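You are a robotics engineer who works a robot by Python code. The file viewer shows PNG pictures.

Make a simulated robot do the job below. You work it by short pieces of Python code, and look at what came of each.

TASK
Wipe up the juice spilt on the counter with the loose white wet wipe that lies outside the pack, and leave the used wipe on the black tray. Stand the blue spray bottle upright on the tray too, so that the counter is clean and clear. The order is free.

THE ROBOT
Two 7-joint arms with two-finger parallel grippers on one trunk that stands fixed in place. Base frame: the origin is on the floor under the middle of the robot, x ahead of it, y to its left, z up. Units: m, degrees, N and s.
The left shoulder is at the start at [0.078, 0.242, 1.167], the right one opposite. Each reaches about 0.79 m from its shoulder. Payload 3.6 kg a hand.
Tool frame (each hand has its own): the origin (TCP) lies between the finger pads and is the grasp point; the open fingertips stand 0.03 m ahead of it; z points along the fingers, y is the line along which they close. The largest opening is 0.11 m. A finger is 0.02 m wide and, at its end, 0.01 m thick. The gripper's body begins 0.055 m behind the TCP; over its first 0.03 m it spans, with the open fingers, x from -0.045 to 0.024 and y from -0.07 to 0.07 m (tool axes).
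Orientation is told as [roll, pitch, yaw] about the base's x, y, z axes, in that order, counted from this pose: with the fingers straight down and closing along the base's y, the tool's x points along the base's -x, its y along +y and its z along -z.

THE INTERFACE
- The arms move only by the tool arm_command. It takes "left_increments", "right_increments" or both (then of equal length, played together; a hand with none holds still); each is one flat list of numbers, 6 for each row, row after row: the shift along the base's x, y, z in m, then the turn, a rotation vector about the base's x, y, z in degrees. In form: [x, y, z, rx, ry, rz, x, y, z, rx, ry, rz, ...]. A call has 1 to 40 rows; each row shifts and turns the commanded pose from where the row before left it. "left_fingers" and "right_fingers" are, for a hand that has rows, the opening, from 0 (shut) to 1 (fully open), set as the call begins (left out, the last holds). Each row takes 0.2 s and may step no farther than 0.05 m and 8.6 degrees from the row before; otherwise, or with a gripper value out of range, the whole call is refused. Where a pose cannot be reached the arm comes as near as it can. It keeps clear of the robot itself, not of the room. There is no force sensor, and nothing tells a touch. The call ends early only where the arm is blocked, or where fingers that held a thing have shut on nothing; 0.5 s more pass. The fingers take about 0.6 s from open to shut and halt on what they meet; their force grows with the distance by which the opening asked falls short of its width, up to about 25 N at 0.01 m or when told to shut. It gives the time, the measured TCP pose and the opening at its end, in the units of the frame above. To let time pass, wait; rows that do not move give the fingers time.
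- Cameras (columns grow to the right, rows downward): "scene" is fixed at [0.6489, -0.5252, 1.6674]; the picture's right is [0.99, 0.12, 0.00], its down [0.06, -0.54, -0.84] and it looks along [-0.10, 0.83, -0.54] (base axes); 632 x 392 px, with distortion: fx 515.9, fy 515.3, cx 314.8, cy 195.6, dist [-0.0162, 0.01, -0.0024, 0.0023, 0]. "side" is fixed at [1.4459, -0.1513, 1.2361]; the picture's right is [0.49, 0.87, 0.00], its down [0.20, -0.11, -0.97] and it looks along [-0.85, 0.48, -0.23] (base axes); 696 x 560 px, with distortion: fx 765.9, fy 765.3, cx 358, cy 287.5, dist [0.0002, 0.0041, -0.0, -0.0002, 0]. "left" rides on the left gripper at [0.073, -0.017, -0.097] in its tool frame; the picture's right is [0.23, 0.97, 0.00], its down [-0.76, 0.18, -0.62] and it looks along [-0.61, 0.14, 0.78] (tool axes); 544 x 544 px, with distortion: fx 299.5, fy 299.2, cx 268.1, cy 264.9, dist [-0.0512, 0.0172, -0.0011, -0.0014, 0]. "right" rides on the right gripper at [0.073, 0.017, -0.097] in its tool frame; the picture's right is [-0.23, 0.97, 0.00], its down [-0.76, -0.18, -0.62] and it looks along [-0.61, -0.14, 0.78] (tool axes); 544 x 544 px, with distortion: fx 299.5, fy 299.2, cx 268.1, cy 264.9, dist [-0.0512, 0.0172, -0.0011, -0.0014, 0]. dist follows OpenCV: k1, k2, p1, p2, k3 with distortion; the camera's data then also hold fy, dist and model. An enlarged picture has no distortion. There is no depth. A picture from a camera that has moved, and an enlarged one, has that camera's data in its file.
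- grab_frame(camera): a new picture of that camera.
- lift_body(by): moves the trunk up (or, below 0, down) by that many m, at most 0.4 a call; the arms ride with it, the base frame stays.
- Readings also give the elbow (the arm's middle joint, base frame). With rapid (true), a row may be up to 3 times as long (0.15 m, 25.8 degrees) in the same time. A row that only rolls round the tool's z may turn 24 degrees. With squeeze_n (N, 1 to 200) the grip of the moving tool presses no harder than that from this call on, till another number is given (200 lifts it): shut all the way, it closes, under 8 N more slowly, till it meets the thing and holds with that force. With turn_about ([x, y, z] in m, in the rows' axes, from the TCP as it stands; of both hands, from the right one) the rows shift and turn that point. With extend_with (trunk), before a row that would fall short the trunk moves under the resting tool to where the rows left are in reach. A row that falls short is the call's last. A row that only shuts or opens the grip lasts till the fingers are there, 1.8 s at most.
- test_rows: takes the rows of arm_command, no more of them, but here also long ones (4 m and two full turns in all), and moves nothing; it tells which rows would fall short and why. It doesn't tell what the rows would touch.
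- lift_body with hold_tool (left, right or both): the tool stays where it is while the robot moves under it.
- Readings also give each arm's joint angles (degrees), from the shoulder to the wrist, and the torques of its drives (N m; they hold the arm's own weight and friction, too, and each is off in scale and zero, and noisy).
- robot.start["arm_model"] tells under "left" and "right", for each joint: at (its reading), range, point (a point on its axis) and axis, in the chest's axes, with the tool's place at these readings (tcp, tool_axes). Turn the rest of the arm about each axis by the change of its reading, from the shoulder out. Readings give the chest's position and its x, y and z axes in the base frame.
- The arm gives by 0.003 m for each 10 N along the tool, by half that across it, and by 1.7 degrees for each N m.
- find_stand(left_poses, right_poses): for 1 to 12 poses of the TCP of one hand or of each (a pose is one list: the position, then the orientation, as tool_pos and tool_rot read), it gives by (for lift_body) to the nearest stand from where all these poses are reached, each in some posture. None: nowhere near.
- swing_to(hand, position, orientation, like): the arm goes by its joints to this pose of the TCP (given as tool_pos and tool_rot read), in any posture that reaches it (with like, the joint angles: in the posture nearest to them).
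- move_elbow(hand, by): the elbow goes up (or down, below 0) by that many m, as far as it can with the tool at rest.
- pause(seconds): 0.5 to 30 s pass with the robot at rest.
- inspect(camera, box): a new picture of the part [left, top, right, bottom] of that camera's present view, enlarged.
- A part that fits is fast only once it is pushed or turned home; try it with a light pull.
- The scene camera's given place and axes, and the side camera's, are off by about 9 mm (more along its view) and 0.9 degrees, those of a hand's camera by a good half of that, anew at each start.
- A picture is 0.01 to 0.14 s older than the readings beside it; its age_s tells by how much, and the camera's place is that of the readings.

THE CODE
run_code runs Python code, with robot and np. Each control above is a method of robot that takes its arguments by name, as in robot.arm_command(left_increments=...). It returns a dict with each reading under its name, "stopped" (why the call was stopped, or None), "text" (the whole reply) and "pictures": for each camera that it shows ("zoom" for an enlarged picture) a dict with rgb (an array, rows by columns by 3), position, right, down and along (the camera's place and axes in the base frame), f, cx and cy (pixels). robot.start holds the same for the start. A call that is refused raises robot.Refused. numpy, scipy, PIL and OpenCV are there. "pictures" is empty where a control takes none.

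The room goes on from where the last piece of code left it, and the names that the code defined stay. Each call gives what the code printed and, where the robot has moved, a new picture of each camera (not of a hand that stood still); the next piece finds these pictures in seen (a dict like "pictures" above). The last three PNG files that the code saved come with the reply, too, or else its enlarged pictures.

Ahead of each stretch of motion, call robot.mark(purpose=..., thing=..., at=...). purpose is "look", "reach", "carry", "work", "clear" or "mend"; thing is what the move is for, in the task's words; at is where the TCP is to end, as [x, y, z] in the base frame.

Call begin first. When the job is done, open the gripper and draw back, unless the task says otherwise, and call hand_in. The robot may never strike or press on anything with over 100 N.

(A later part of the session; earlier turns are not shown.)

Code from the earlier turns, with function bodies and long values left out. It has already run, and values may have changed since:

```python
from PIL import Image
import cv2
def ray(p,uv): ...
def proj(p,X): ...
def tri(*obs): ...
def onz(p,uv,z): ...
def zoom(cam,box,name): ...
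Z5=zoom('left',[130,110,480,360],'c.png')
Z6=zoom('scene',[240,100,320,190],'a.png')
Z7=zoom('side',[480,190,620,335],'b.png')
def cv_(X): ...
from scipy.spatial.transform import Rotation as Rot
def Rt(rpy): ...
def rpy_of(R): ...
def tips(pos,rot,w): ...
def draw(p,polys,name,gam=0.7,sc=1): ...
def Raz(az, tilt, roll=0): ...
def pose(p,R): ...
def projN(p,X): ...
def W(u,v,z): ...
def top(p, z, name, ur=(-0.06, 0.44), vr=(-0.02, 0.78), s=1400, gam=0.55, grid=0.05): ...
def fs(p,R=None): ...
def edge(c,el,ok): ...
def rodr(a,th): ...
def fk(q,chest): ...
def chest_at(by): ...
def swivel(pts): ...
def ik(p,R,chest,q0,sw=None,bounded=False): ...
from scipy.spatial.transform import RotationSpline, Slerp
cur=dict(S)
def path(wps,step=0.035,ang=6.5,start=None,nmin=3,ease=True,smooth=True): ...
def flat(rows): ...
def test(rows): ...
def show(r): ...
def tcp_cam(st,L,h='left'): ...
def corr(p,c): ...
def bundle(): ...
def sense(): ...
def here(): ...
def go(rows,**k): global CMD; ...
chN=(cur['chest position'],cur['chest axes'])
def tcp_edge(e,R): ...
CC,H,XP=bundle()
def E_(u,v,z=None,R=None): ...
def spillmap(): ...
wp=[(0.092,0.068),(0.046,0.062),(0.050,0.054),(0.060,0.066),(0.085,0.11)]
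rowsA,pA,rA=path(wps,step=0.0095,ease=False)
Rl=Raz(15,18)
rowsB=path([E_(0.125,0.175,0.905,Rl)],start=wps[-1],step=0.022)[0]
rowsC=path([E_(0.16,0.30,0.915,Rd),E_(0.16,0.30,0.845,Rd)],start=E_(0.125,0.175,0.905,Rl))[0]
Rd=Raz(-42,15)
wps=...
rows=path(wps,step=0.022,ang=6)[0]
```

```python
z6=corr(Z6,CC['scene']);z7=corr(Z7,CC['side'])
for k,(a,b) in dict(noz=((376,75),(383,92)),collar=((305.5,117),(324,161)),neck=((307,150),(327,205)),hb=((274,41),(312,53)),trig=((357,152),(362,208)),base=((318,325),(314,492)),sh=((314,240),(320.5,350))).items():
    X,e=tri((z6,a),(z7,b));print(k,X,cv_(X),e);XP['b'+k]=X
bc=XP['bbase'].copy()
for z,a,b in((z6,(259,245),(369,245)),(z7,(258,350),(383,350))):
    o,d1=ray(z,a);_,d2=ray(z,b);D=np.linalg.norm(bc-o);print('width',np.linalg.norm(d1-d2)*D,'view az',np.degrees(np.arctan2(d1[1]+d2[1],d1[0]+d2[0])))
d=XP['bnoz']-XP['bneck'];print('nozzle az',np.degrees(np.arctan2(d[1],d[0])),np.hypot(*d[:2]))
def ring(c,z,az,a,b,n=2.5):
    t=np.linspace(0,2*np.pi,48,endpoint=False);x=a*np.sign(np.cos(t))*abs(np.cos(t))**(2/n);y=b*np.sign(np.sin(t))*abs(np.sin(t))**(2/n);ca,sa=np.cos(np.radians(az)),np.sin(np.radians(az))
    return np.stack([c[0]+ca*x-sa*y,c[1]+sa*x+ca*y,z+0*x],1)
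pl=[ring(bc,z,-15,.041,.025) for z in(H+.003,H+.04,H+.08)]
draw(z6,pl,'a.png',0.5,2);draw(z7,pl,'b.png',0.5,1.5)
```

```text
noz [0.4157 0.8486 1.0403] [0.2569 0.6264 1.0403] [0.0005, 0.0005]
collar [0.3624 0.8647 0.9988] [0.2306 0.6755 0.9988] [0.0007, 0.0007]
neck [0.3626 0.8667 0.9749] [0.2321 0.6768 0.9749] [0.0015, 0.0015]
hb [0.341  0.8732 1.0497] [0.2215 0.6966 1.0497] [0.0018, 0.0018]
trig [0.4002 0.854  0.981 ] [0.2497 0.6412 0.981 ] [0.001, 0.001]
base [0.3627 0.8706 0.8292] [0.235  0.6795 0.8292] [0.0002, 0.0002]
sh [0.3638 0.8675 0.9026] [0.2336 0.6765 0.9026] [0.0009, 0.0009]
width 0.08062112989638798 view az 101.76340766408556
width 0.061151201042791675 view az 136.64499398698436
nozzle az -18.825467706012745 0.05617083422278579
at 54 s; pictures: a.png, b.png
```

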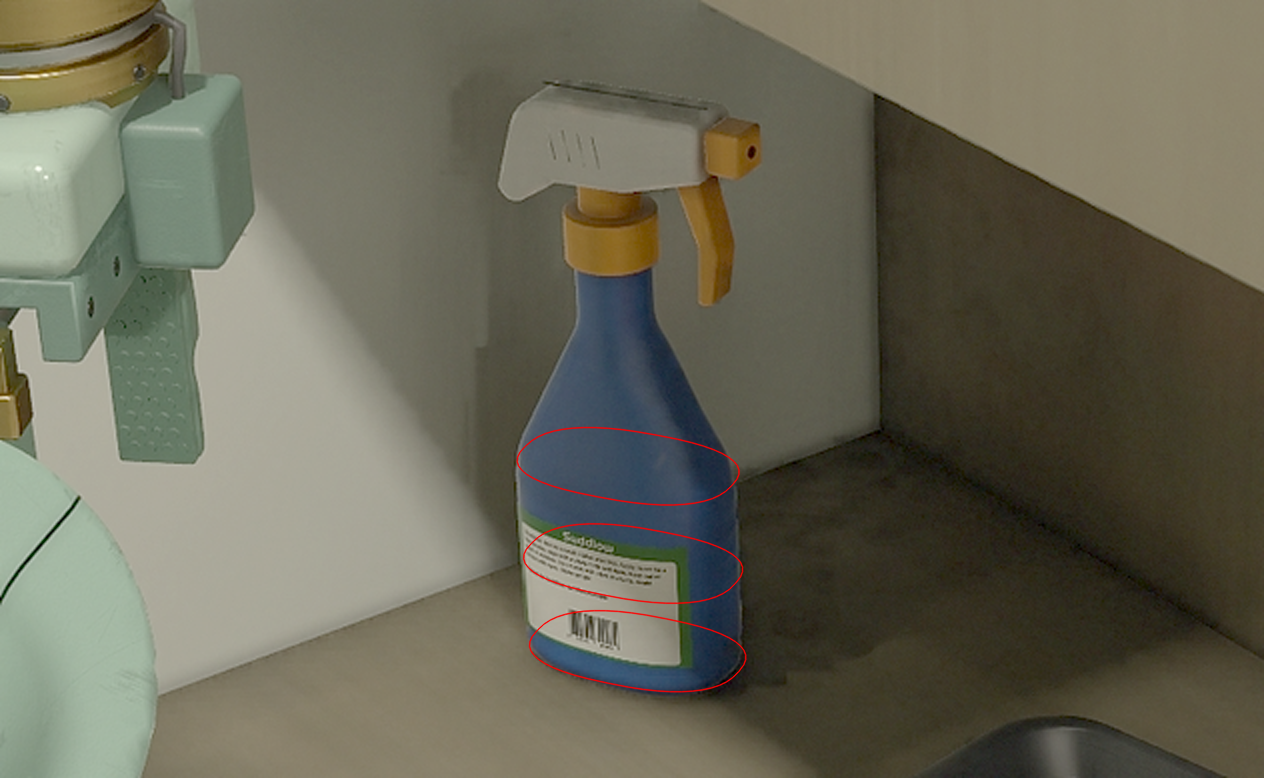

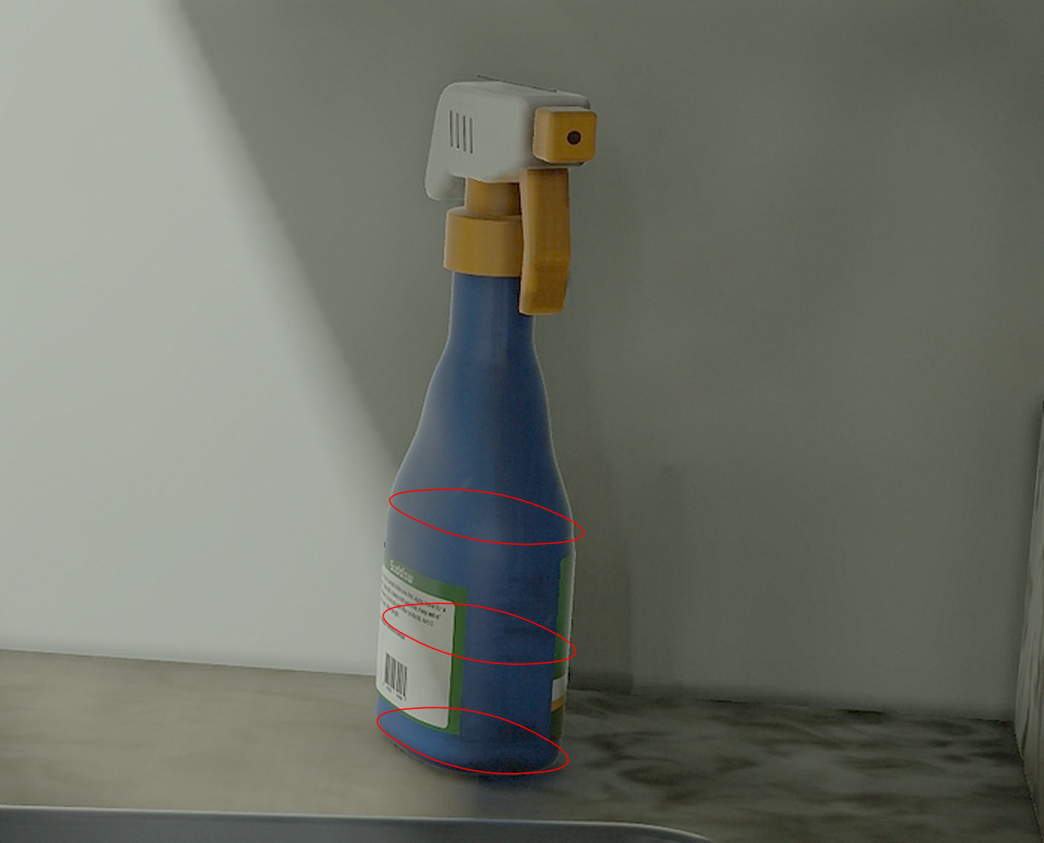

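```python
bc=np.array([0.363,0.868,0.890]);Rb=Raz(72,65,180)
pb=bc-0.095*Rb[:,2]
p0,R0_=here()
sl=Slerp([0,1],Rot.from_matrix([R0_,Rb]));print(np.degrees(Rot.from_matrix(Rb@R0_.T).as_rotvec()))
wpsB=[(p0+np.array([0,0,0.045]),sl(0.02).as_matrix()),(W(0.145,0.38,0.965),sl(0.33).as_matrix()),(W(0.125,0.53,0.96),sl(0.75).as_matrix()),(pb,Rb)]
rowsB,pB,rB=path(wpsB,step=0.035,ang=7.5);test(rowsB)
Rp=Raz(48,65,180);pl_=W(0.143,0.41,0.895)
def seg(a,b): return np.r_[b[0]-a[0],np.degrees(Rot.from_matrix(b[1]@a[1].T).as_rotvec())]
chain=[(pb,Rb),(bc,Rb),(bc+[0,0,0.055],Rb),(pl_+[0,0,0.05],Rp),(pl_,Rp),(pl_-0.08*Rp[:,2],Rp)]
test(np.r_[rowsB,[seg(a,b) for a,b in zip(chain,chain[1:])]])
HP=np.array([[x,y,0.03] for x in(-.01,.01) for y in(-.065,.065)]+[[x,y,-0.055] for x in(-.024,.024) for y in(-.07,.07)]+[[-.045,0,-.055],[0.09,-.017,-.09],[0.07,-.017,-.08]])
q=np.array(cur['left_joint angles'])
for a,b in zip(pB,rB):
    X=a+HP@b.T;q,e=ik(a,b,chN,q,80)
    print(cv_(a),'minz %.3f'%X[:,2].min(),'d bottle %.3f'%np.linalg.norm((X-bc)[:,:2],axis=1).min(),'d noz %.3f'%np.linalg.norm(X-XP['bnoz'],axis=1).min(),q.round(0))
```

```text
[ 81.0615  21.7204 -54.4711]
17 rows: every row is in reach
22 rows: every row is in reach
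[0.1661 0.2961 0.8816] minz 0.850 d bottle 0.287 d noz 0.266 [   9.  114.   26.   72.  157. -109.  -13.]
[0.1661 0.2961 0.8973] minz 0.865 d bottle 0.287 d noz 0.261 [   9.  115.   28.   70.  158. -112.  -12.]
[0.1661 0.2961 0.9222] minz 0.890 d bottle 0.287 d noz 0.254 [   8.  118.   30.   66.  162. -117.  -11.]
[0.1648 0.3006 0.9379] minz 0.903 d bottle 0.286 d noz 0.250 [   8.  120.   31.   65.  161. -121.  -11.]
[0.1604 0.3169 0.95  ] minz 0.913 d bottle 0.277 d noz 0.239 [  12.  120.   29.   67.  159. -125.  -13.]
[0.1543 0.3403 0.959 ] minz 0.920 d bottle 0.262 d noz 0.227 [  18.  121.   24.   71.  156. -127.  -16.]
[0.1482 0.3655 0.9641] minz 0.922 d bottle 0.248 d noz 0.215 [  26.  120.   18.   76.  152. -127.  -21.]
[0.1433 0.3881 0.965 ] minz 0.921 d bottle 0.236 d noz 0.207 [  33.  120.   11.   81.  147. -126.  -25.]
[0.1382 0.4112 0.9647] minz 0.920 d bottle 0.226 d noz 0.200 [  41.  120.    4.   86.  141. -124.  -31.]
[0.133  0.4357 0.9642] minz 0.920 d bottle 0.216 d noz 0.195 [  49.  121.   -4.   92.  135. -121.  -37.]
[0.1284 0.4613 0.9634] minz 0.920 d bottle 0.206 d noz 0.190 [  58.  122.  -13.   97.  128. -117.  -44.]
[0.1252 0.4875 0.9623] minz 0.920 d bottle 0.190 d noz 0.186 [  66.  124.  -21.  101.  121. -112.  -51.]
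[0.1242 0.5141 0.9609] minz 0.921 d bottle 0.167 d noz 0.175 [  72.  127.  -29.  105.  112. -105.  -60.]
[0.1263 0.541  0.9589] minz 0.922 d bottle 0.144 d noz 0.158 [ 78. 129. -37. 108. 104. -98. -68.]
[0.1325 0.5701 0.9526] minz 0.920 d bottle 0.120 d noz 0.143 [ 83. 132. -44. 109.  94. -88. -77.]
[0.1423 0.6012 0.943 ] minz 0.915 d bottle 0.099 d noz 0.131 [ 88. 133. -53. 109.  83. -77. -86.]
[0.1514 0.6253 0.9347] minz 0.911 d bottle 0.088 d noz 0.126 [ 91. 134. -59. 107.  75. -69. -92.]
[0.1566 0.6383 0.9301] minz 0.908 d bottle 0.085 d noz 0.126 [ 93. 134. -62. 106.  70. -64. -95.]
at 54 s; pictures: scene, side
```

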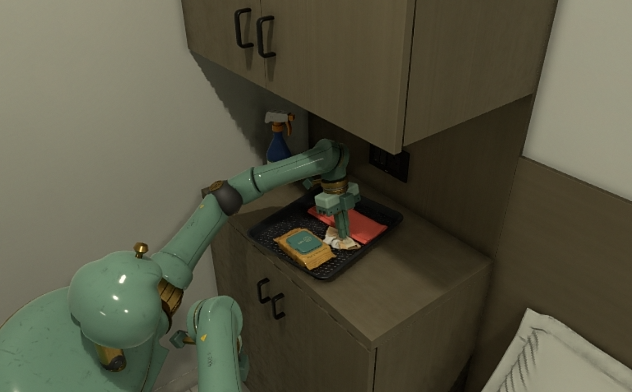

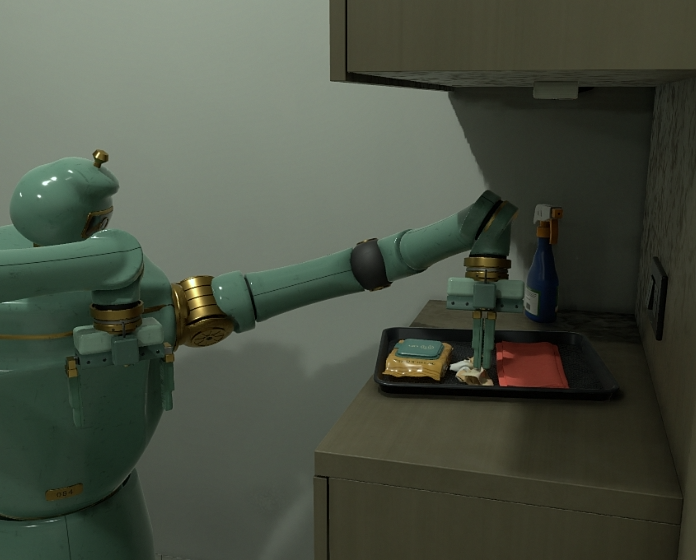

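```python
robot.mark(purpose='clear',thing='used wipe',at=flat(pB[3]))
go(np.r_[np.zeros((2,6)),rowsB[:3]],left_fingers=0.035/0.11)
Y4=zoom('side',[400,300,550,410],'a.png')
```

```text
stopped None t 55.8 pos [0.5808, 0.5527, 0.9377] uvz [0.1644 0.3004 0.9377] rot [3.5, -9.4, -46.6] w 0.0351
 q [-7.8, 112.7, 62.7, 65.9, 156.8, -138.9, 4.7] tau [10.37, 9.12, 5.43, -0.39, 0.12, 0.18, -0.01] elbow uvz [-0.0571  0.476   0.9889]
 cmd [0.581  0.5531 0.9379] [  3.3  -9.6 -46.8]  cam-derived [0.5822 0.5514 0.9372] [  3.3  -9.4 -46.6]
at 56 s; pictures: scene, left, side, a.png
```

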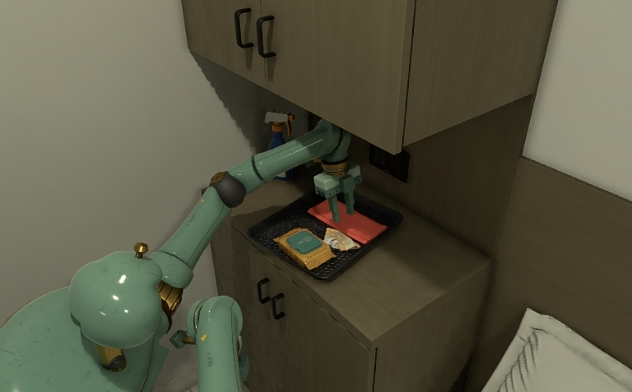

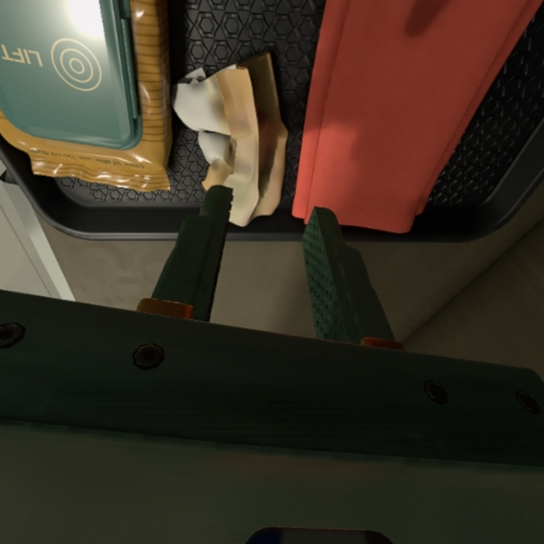

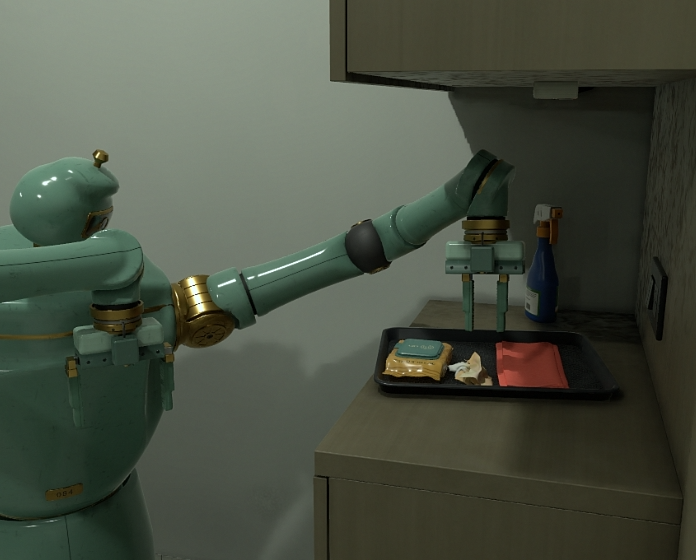

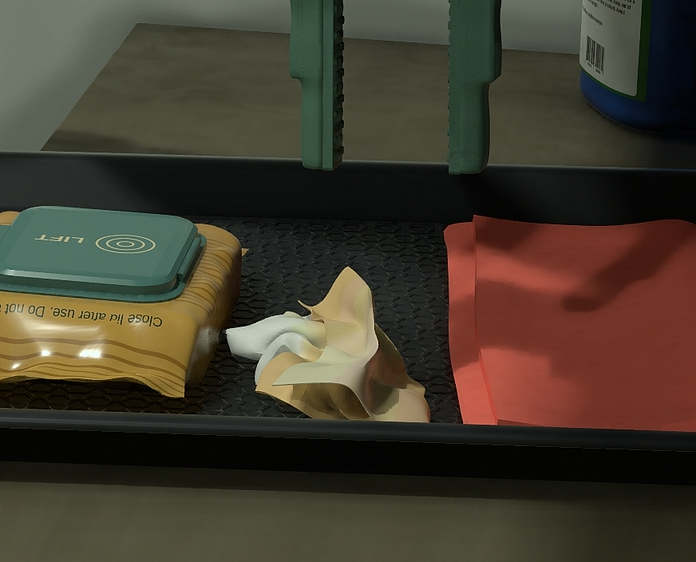

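```python
L3=seen['left']
robot.mark(purpose='reach',thing='blue spray bottle',at=flat(bc))
go(rowsB[3:],left_fingers=1.0)
L4=robot.grab_frame(camera='left')['pictures']['left'];st4=sense()
l4=corr(L4,CC['left'])
pl=[ring(bc,z,-18,.0415,.0245) for z in(H+.003,H+.078)]+[ring(bc,1.008,0,.017,.017,2)]
draw(l4,pl,'a.png',0.5,2)
Y7=corr(zoom('scene',[270,190,380,265],'b.png'),CC['scene'])
Y8=corr(zoom('side',[400,315,550,405],'c.png'),CC['side'])
```

```text
stopped None t 59.2 pos [0.336, 0.7832, 0.9287] uvz [0.1543 0.6365 0.9287] rot [0.2, 64.9, -107.7] w 0.1102
 q [133.9, 122.6, -71.3, 106.5, 68.9, -91.8, -106.3] tau [-1.54, -3.11, 6.29, 0.65, -0.65, 0.16, -0.03] elbow uvz [-0.2328  0.6472  0.8597]
 cmd [0.3364 0.7861 0.9301] [  -0.   65. -108.]  cam-derived [0.3372 0.7822 0.9296] [  -0.2   65.  -108. ]
at 59 s; pictures: scene, left, side, a.png, b.png, c.png
```

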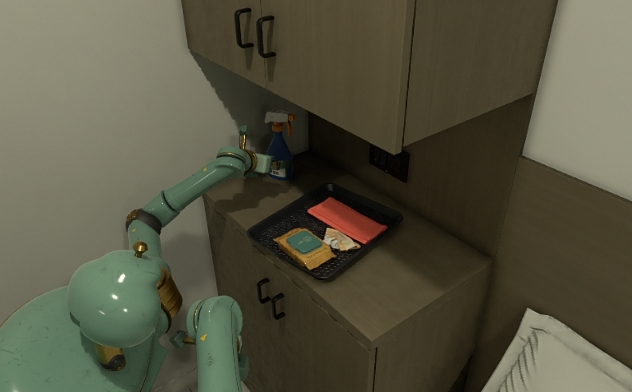

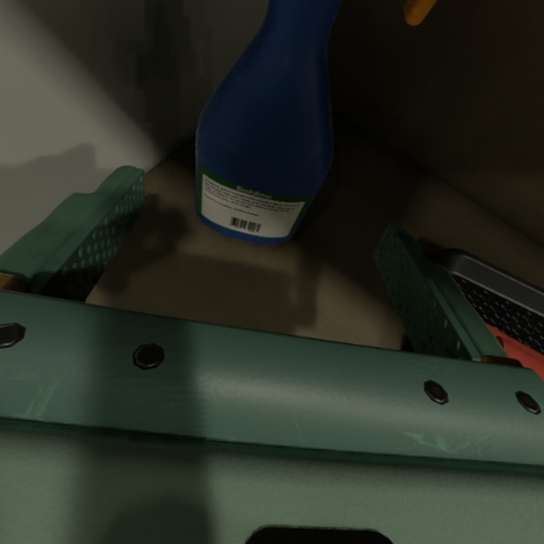

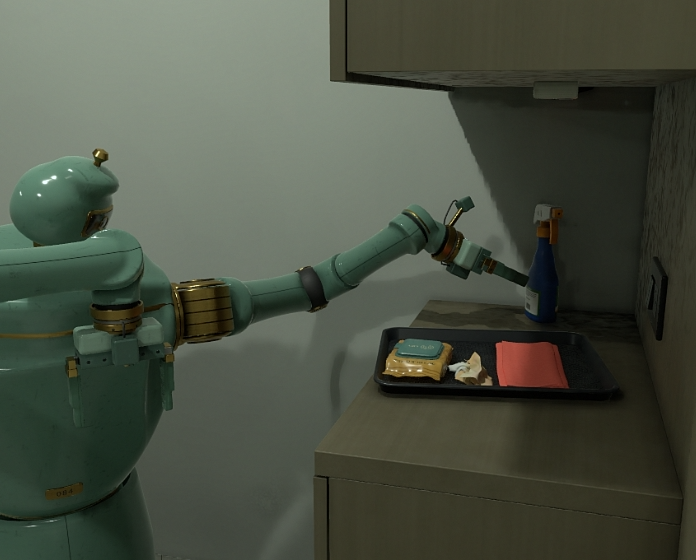

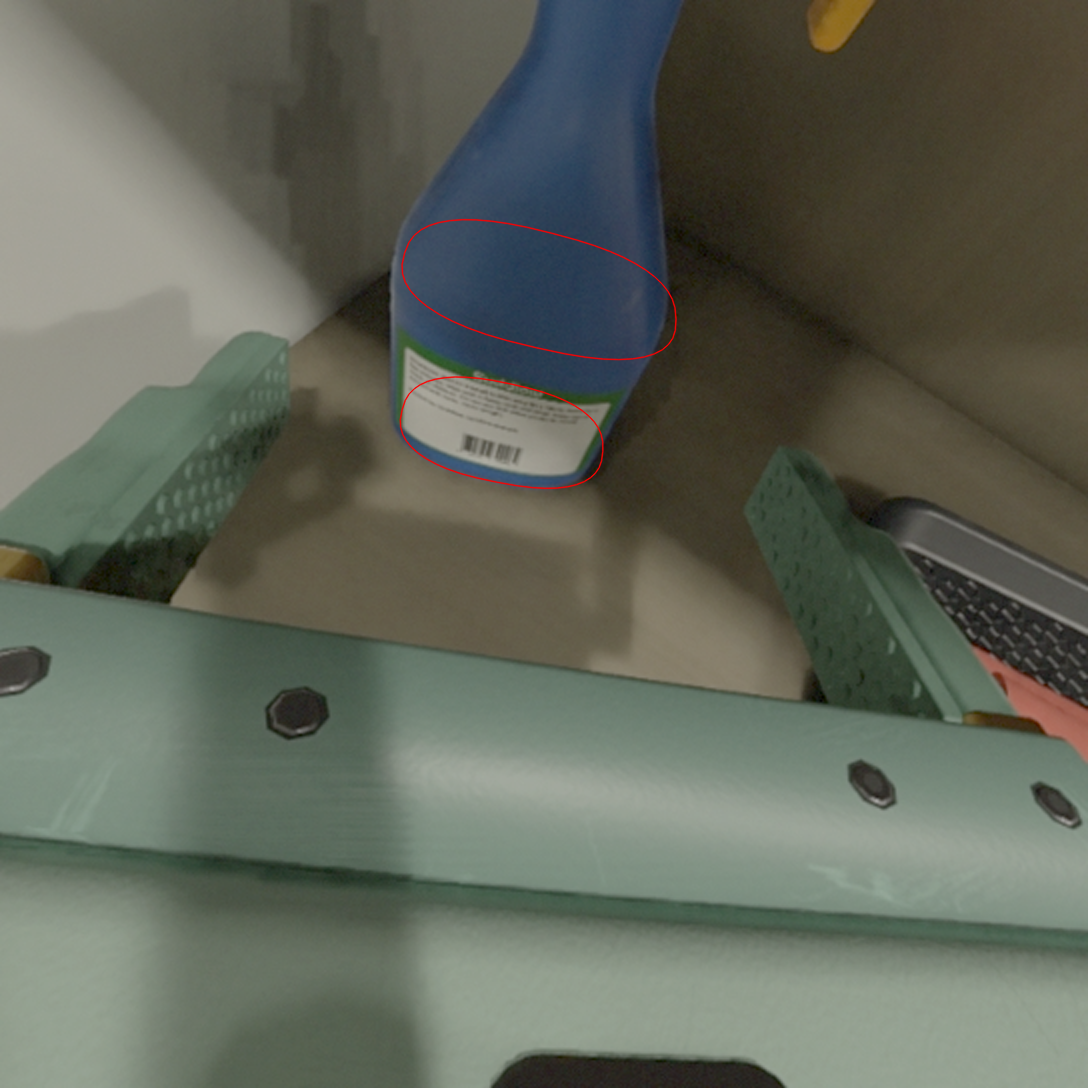

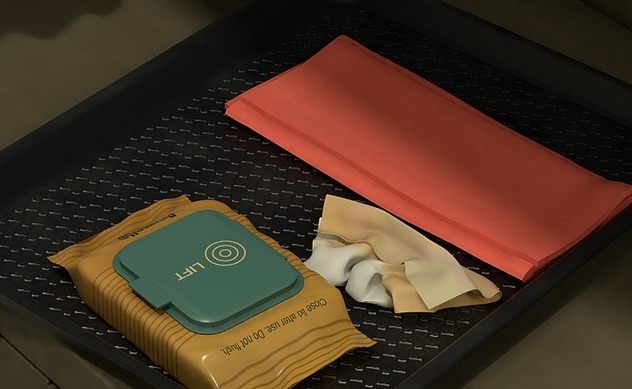

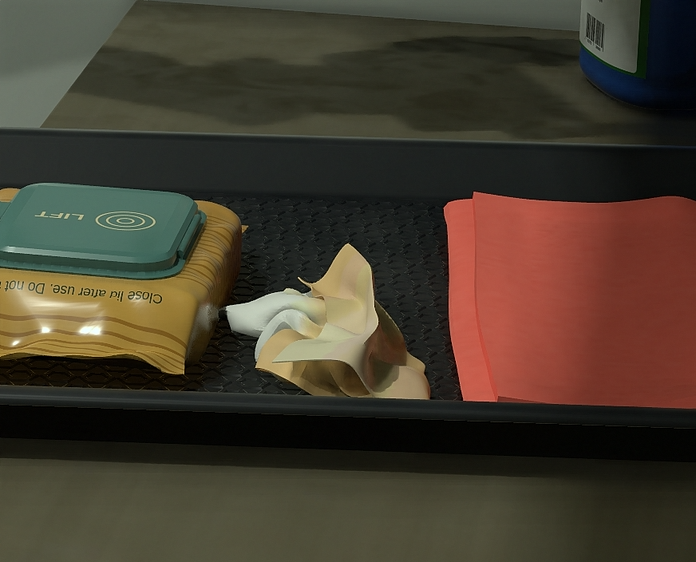

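```python
bc=np.array([0.363,0.868,0.890])-0.0025*Rb[:,1]
pl=[ring(bc,z,-18,.0415,.0245) for z in(H+.003,H+.075)]
draw(l4,pl,'a.png',0.5,2)
for k,obs in dict(clothFL=[(Y7,(224,113)),(Y8,(444,209))],packBL=[(Y7,(187,195)),(Y8,(247,226))],wipetip=[(Y7,(327,195)),(Y8,(347,243)),(corr(L3,CC['left']),(270,53))],clothFR=[(Y7,(524,282)),(corr(L3,CC['left']),(292,214))]).items():
    X,e=tri(*obs);print(k,cv_(X),e)
ims=[top(p,H+0.004,None,ur=(0.05,0.25),vr=(0.22,0.52),s=2000) for p in (Y7,corr(L3,CC['left']),corr(Z5,CC['left']),Y8)]
Q=np.array([cv_(x) for x in ring(W(0.143,0.41,0),0,-42,.0415,.0245)])
for im in ims: cv2.polylines(im,[np.stack([(0.52-Q[:,1])*2000,(0.25-Q[:,0])*2000],1).round().astype(np.int32)],True,(0,255,0),1)
Image.fromarray(np.vstack([np.hstack(ims[:2]),np.hstack(ims[2:])])).save('b.png')
```

```text
clothFL [0.1696 0.4524 0.8374] [0.0002, 0.0002]
packBL [0.1056 0.3997 0.8417] [0.0003, 0.0003]
wipetip [0.1519 0.3434 0.8555] [0.0021, 0.0049, 0.0048]
clothFR [0.1966 0.2424 0.8368] [0.0007, 0.0007]
at 59 s; pictures: a.png, b.png
```

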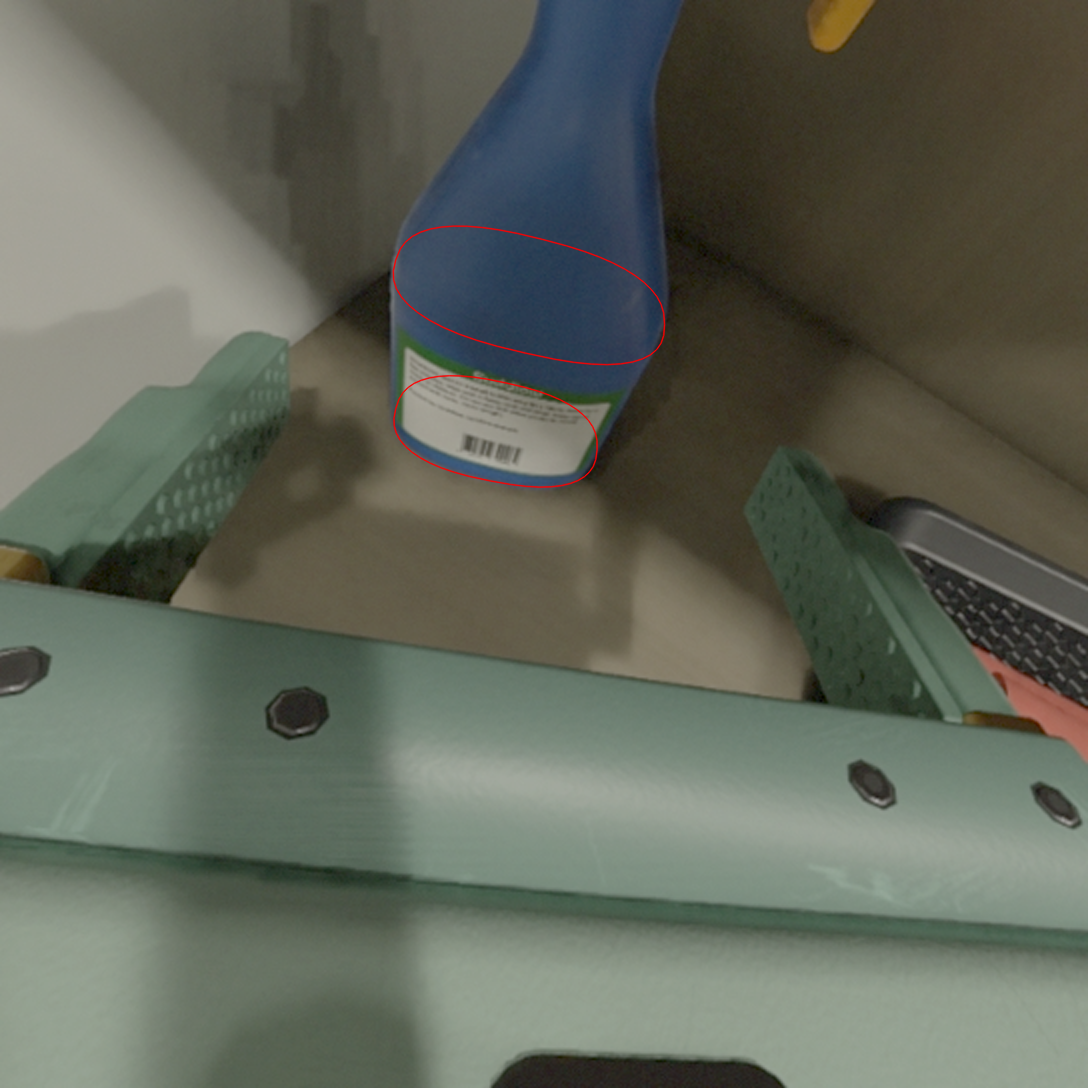

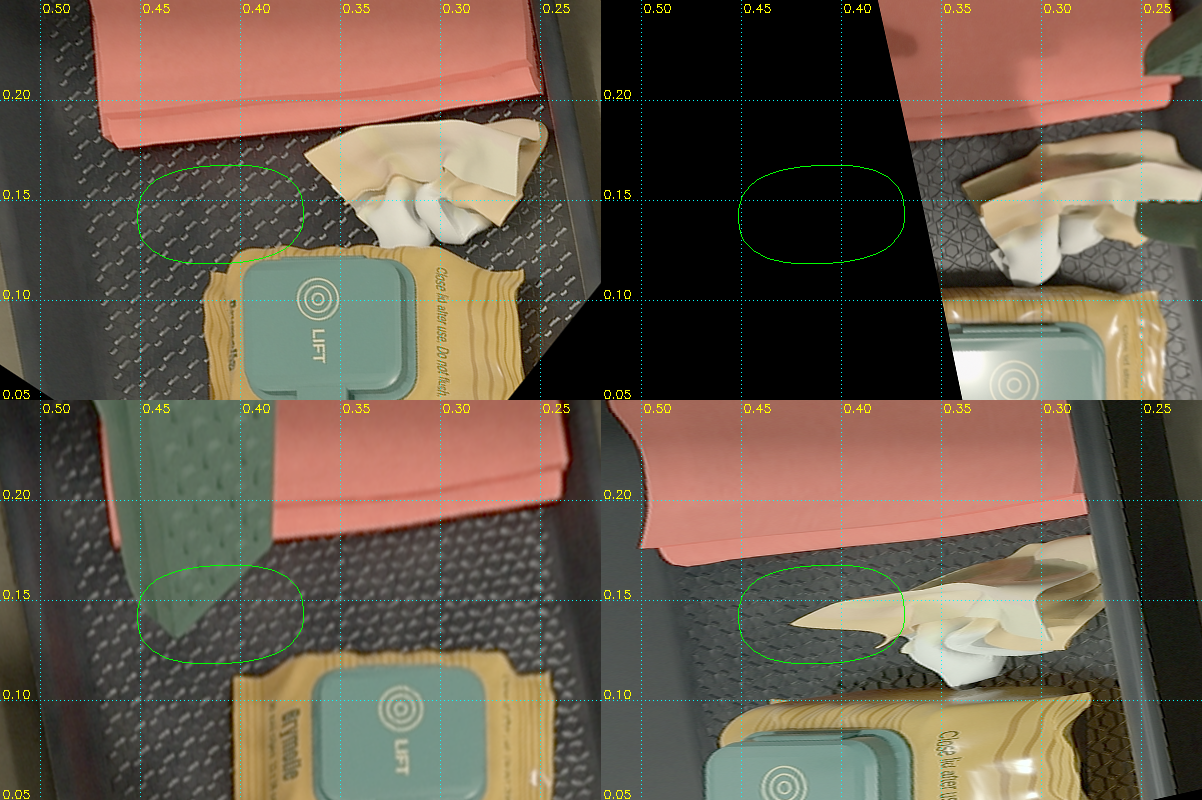

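```python
gb=bc+np.array([-0.0005,0.003,0.0005])
rows=path([(gb,Rb)],step=0.022)[0];test(rows)
go(rows)
L5=robot.grab_frame(camera='left')['pictures']['left'];st5=sense();print('bottle in tool',st5[1].T@(bc-st5[0]))
Y9=zoom('side',[440,180,620,340],'a.png');draw(Y9,[],'a.png',0.6)
```

```text
7 rows: every row is in reach
stopped None t 60.8 pos [0.36, 0.8713, 0.8894] uvz [0.2336 0.6819 0.8894] rot [0.6, 64.9, -107.5] w 0.1102
 q [133.7, 114.5, -79.1, 83.8, 60.2, -71.3, -117.9] tau [-0.07, -4.26, 6.96, 1.24, -0.52, 0.4, -0.08] elbow uvz [-0.1885  0.6317  0.8654]
 cmd [0.3601 0.8718 0.8905] [   0.   65. -108.]  cam-derived [0.3614 0.8714 0.8898] [   0.3   64.9 -107.5]
bottle in tool [-0.001   0.0001 -0.0026]
at 61 s; pictures: scene, left, side, a.png
```

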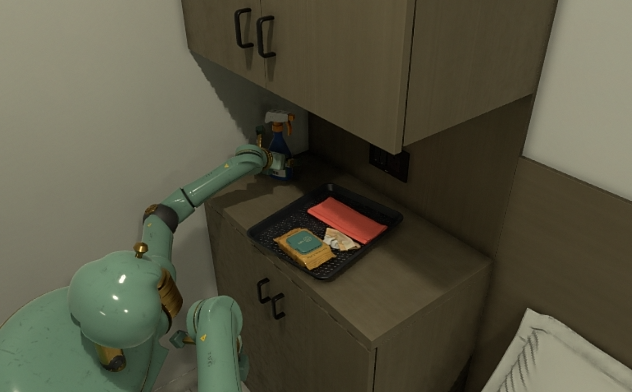

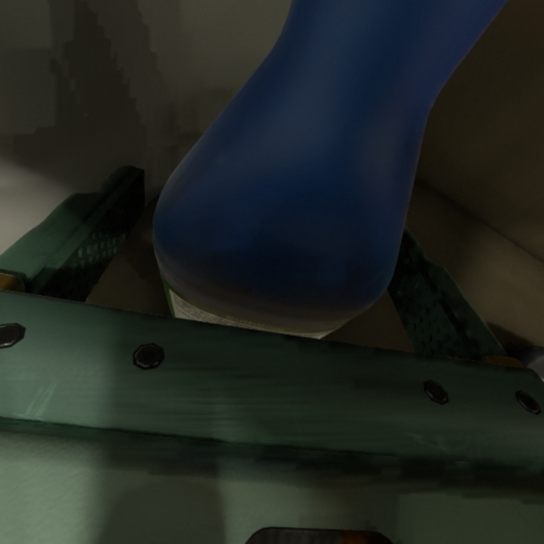

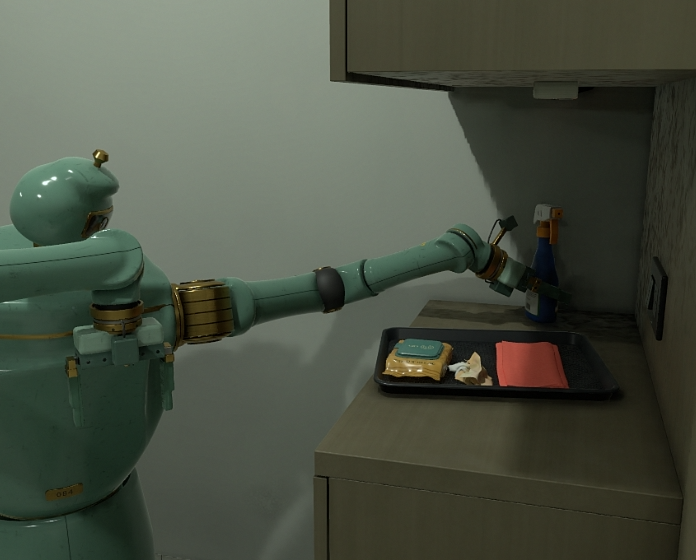

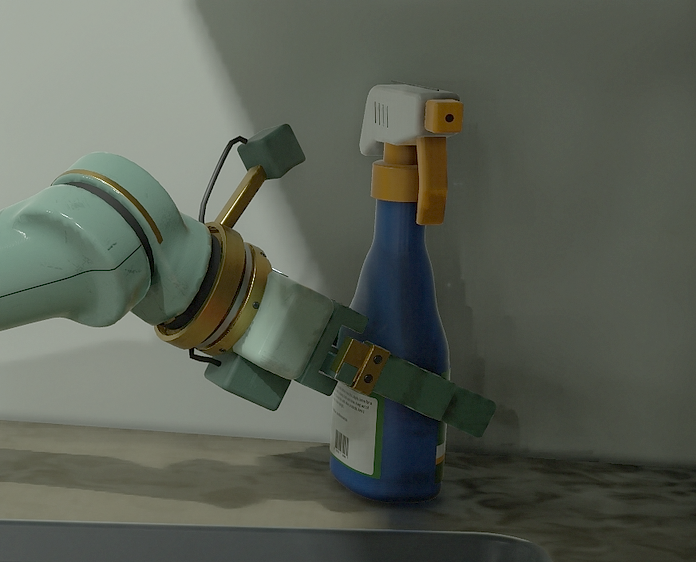

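```python
go(np.zeros((1,6)),left_fingers=0.0,squeeze_n=22)
L6=robot.grab_frame(camera='left')['pictures']['left'];st6=sense()
Y9=zoom('side',[440,180,620,340],'a.png');draw(Y9,[],'a.png',0.6)
```

```text
stopped None t 62.1 pos [0.3598, 0.8711, 0.8892] uvz [0.2333 0.6819 0.8892] rot [0.2, 64.9, -107.7] w 0.0797
 q [133.5, 114.6, -79.0, 83.8, 60.3, -71.2, -118.0] tau [-0.03, -3.85, 7.15, 0.87, -0.6, 0.29, -0.13] elbow uvz [-0.1897  0.63    0.8673]
 cmd [0.3601 0.8718 0.8905] [   0.   65. -108.]  cam-derived [0.3615 0.8713 0.8895] [   0.1   64.9 -107.8]
at 62 s; pictures: scene, left, side, a.png
```

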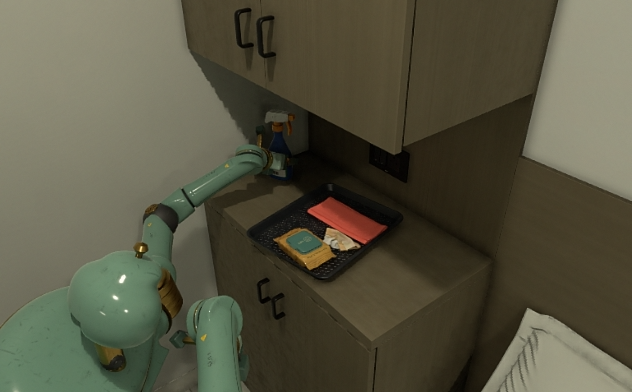

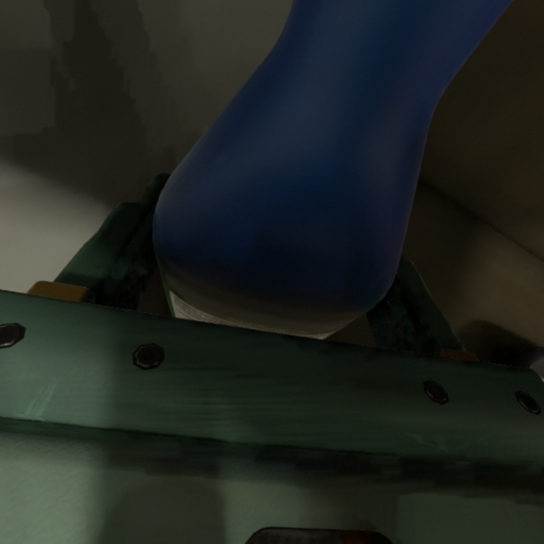

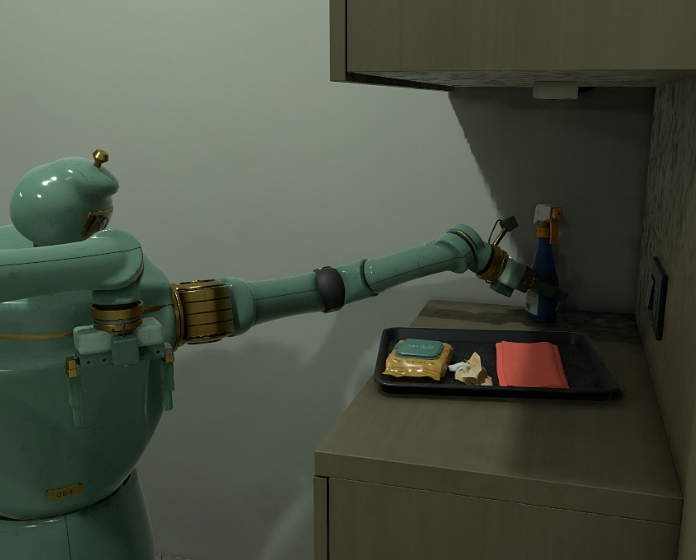

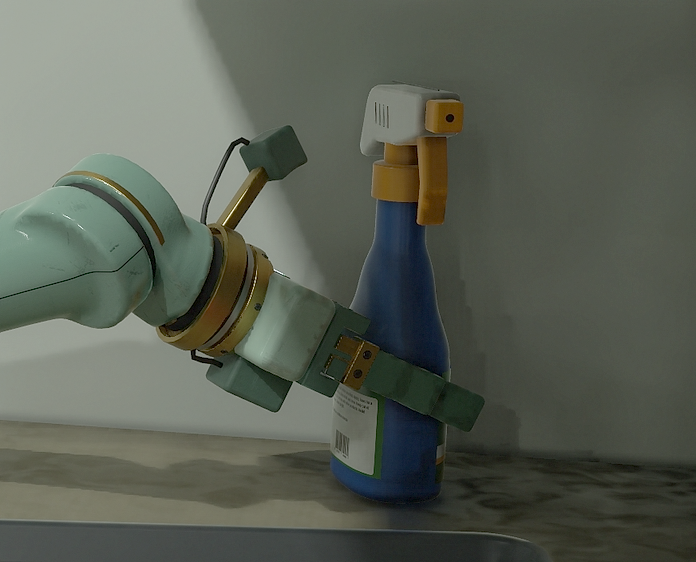

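```python
p0,_=here()
pl_=W(0.143,0.41,0.8935);Rp=Raz(48,65,180)
wps=[(p0+np.array([0,0,0.03]),Rb),(W(0.205,0.61,0.948),Raz(66,65,180)),(W(0.150,0.455,0.948),Raz(51,65,180)),(pl_+np.array([0,0,0.032]),Rp)]
rows,pp_,rr_=path(wps,step=0.027)
test(rows);print([cv_(x).round(3).tolist() for x in pp_])
robot.mark(purpose='carry',thing='blue spray bottle',at=flat(pl_))
go(rows)
st7=sense()
def held(st,X): return (np.array(X)-st6[0])@st6[1]@st[1].T+st[0]
base=held(st7,ring(bc,H+.002,-18,.0405,.0235));print('base centre',cv_(base.mean(0)),'z range',base[:,2].min(),base[:,2].max())
foot=base.copy();foot[:,2]=H+.004
Y7=corr(zoom('scene',[265,150,385,265],'b.png'),CC['scene']);draw(Y7,[base,foot,held(st7,ring(bc,1.008,0,.017,.017,2))],'b.png',0.6,2)
Y8=corr(zoom('side',[400,300,550,405],'c.png'),CC['side']);draw(Y8,[base,foot],'c.png',0.6,1.5)
```

```text
14 rows: every row is in reach
[[0.234, 0.682, 0.89], [0.234, 0.682, 0.903], [0.234, 0.682, 0.921], [0.229, 0.669, 0.934], [0.217, 0.641, 0.944], [0.206, 0.612, 0.948], [0.196, 0.587, 0.948], [0.186, 0.562, 0.948], [0.176, 0.536, 0.948], [0.167, 0.511, 0.948], [0.159, 0.486, 0.948], [0.151, 0.461, 0.948], [0.146, 0.437, 0.943], [0.144, 0.419, 0.932], [0.143, 0.41, 0.926]]
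stopped None t 65.4 pos [0.4873, 0.6131, 0.9253] uvz [0.141  0.4093 0.9253] rot [0.3, 65.0, -131.5] w 0.0797
 q [130.6, 110.1, -71.5, 127.0, 77.2, -98.4, -91.6] tau [3.6, -2.28, 7.78, -0.75, -1.54, 0.11, 0.0] elbow uvz [-0.1693  0.6242  0.8778]
 cmd [0.4882 0.615  0.9255] [   0.   65. -132.]  cam-derived [0.4853 0.6112 0.9239] [   0.    64.9 -131.9]
base centre [0.1355 0.4093 0.8625] z range 0.8624885535413404 0.8625315741772644
at 65 s; pictures: scene, left, side, b.png, c.png
```

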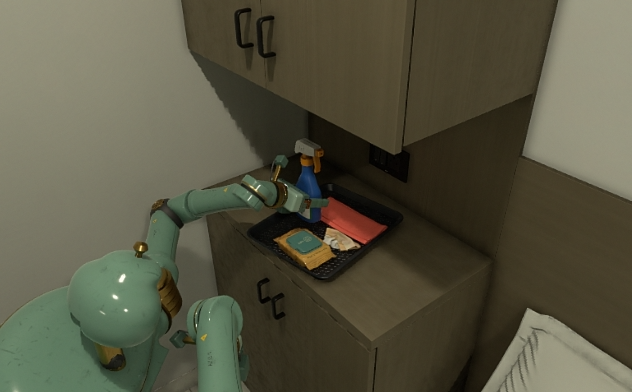

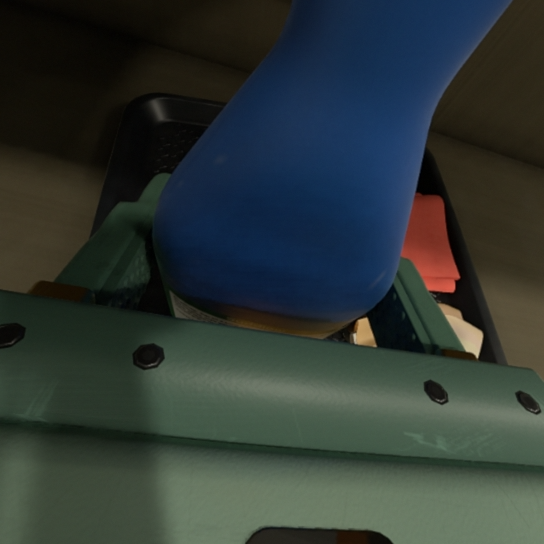

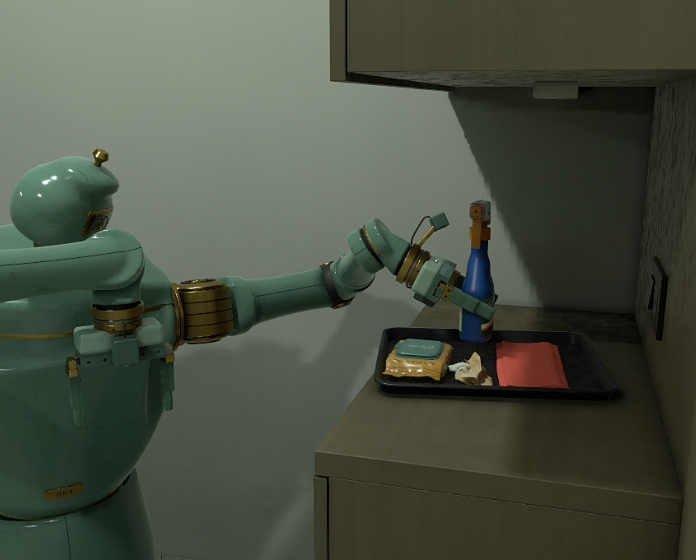

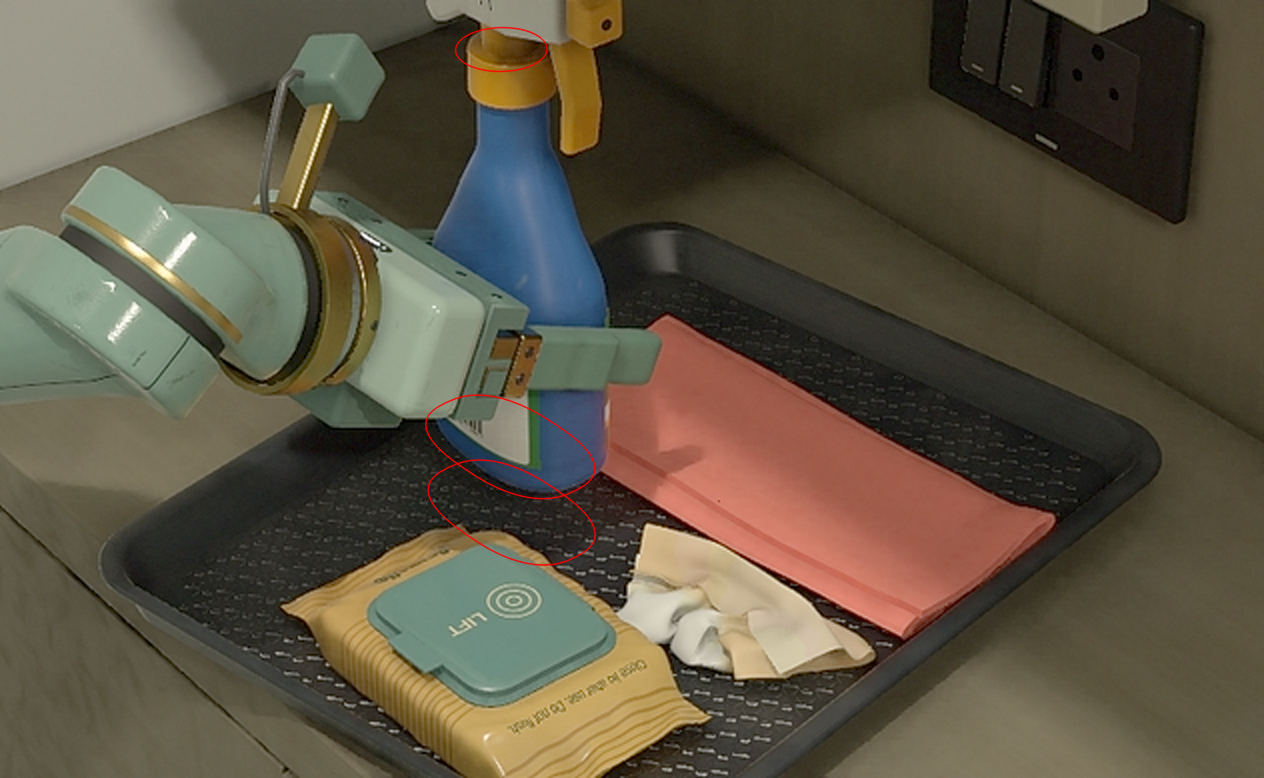

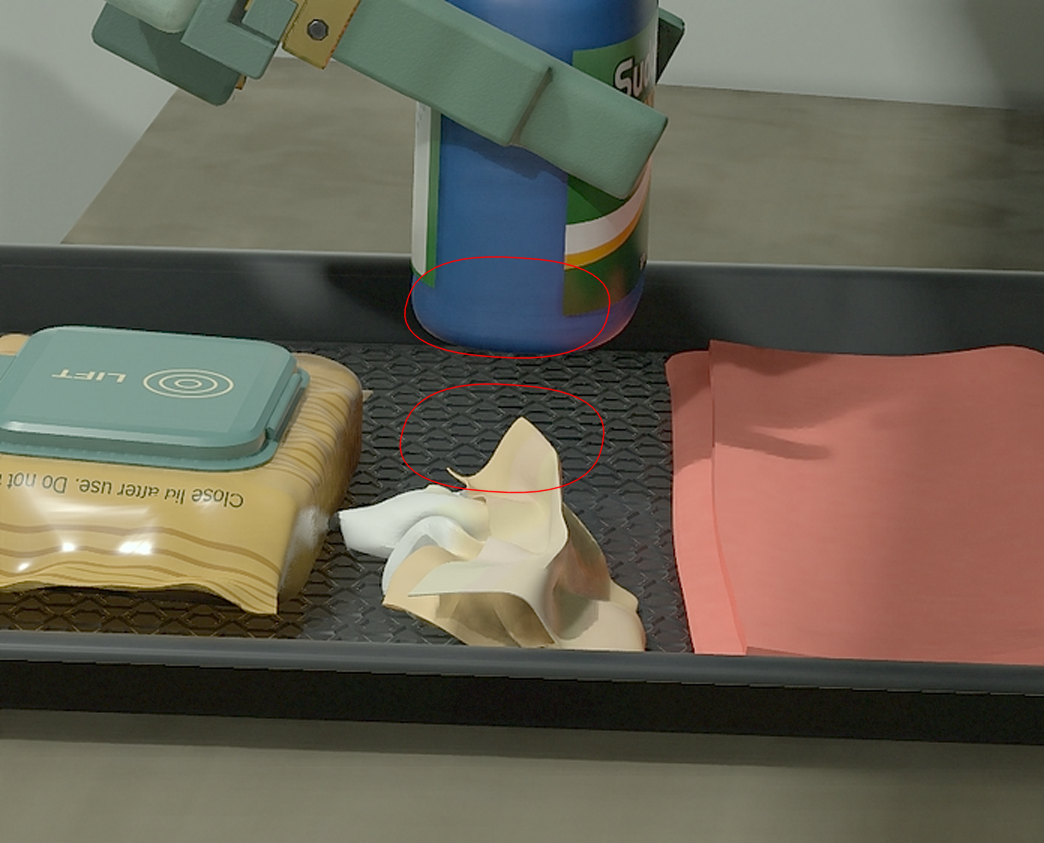

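```python
tgt=W(0.142,0.41,0.8935)
d=tgt-here()[0]
rows=np.array([np.r_[d*f,0,0,0] for f in(0.25,0.3,0.22,0.13,0.06,0.04)])
robot.mark(purpose='carry',thing='blue spray bottle',at=flat(tgt))
go(rows)
Y8=zoom('side',[430,310,530,395],'c.png');draw(Y8,[],'c.png',0.55,1.5)
Y7=zoom('scene',[280,190,360,250],'b.png');draw(Y7,[],'b.png',0.55,1.5)
```

```text
stopped None t 66.6 pos [0.4884, 0.6128, 0.8929] uvz [0.1416 0.4083 0.8929] rot [0.3, 65.0, -131.6] w 0.0797
 q [130.2, 112.5, -77.5, 129.0, 70.9, -93.0, -90.0] tau [3.38, -2.23, 8.2, -0.97, -1.38, 0.06, -0.07] elbow uvz [-0.1785  0.6265  0.8749]
 cmd [0.4875 0.6143 0.8935] [   0.   65. -132.]  cam-derived [0.4885 0.6114 0.8919] [   0.2   64.8 -131.7]
at 67 s; pictures: scene, left, side, c.png, b.png
```

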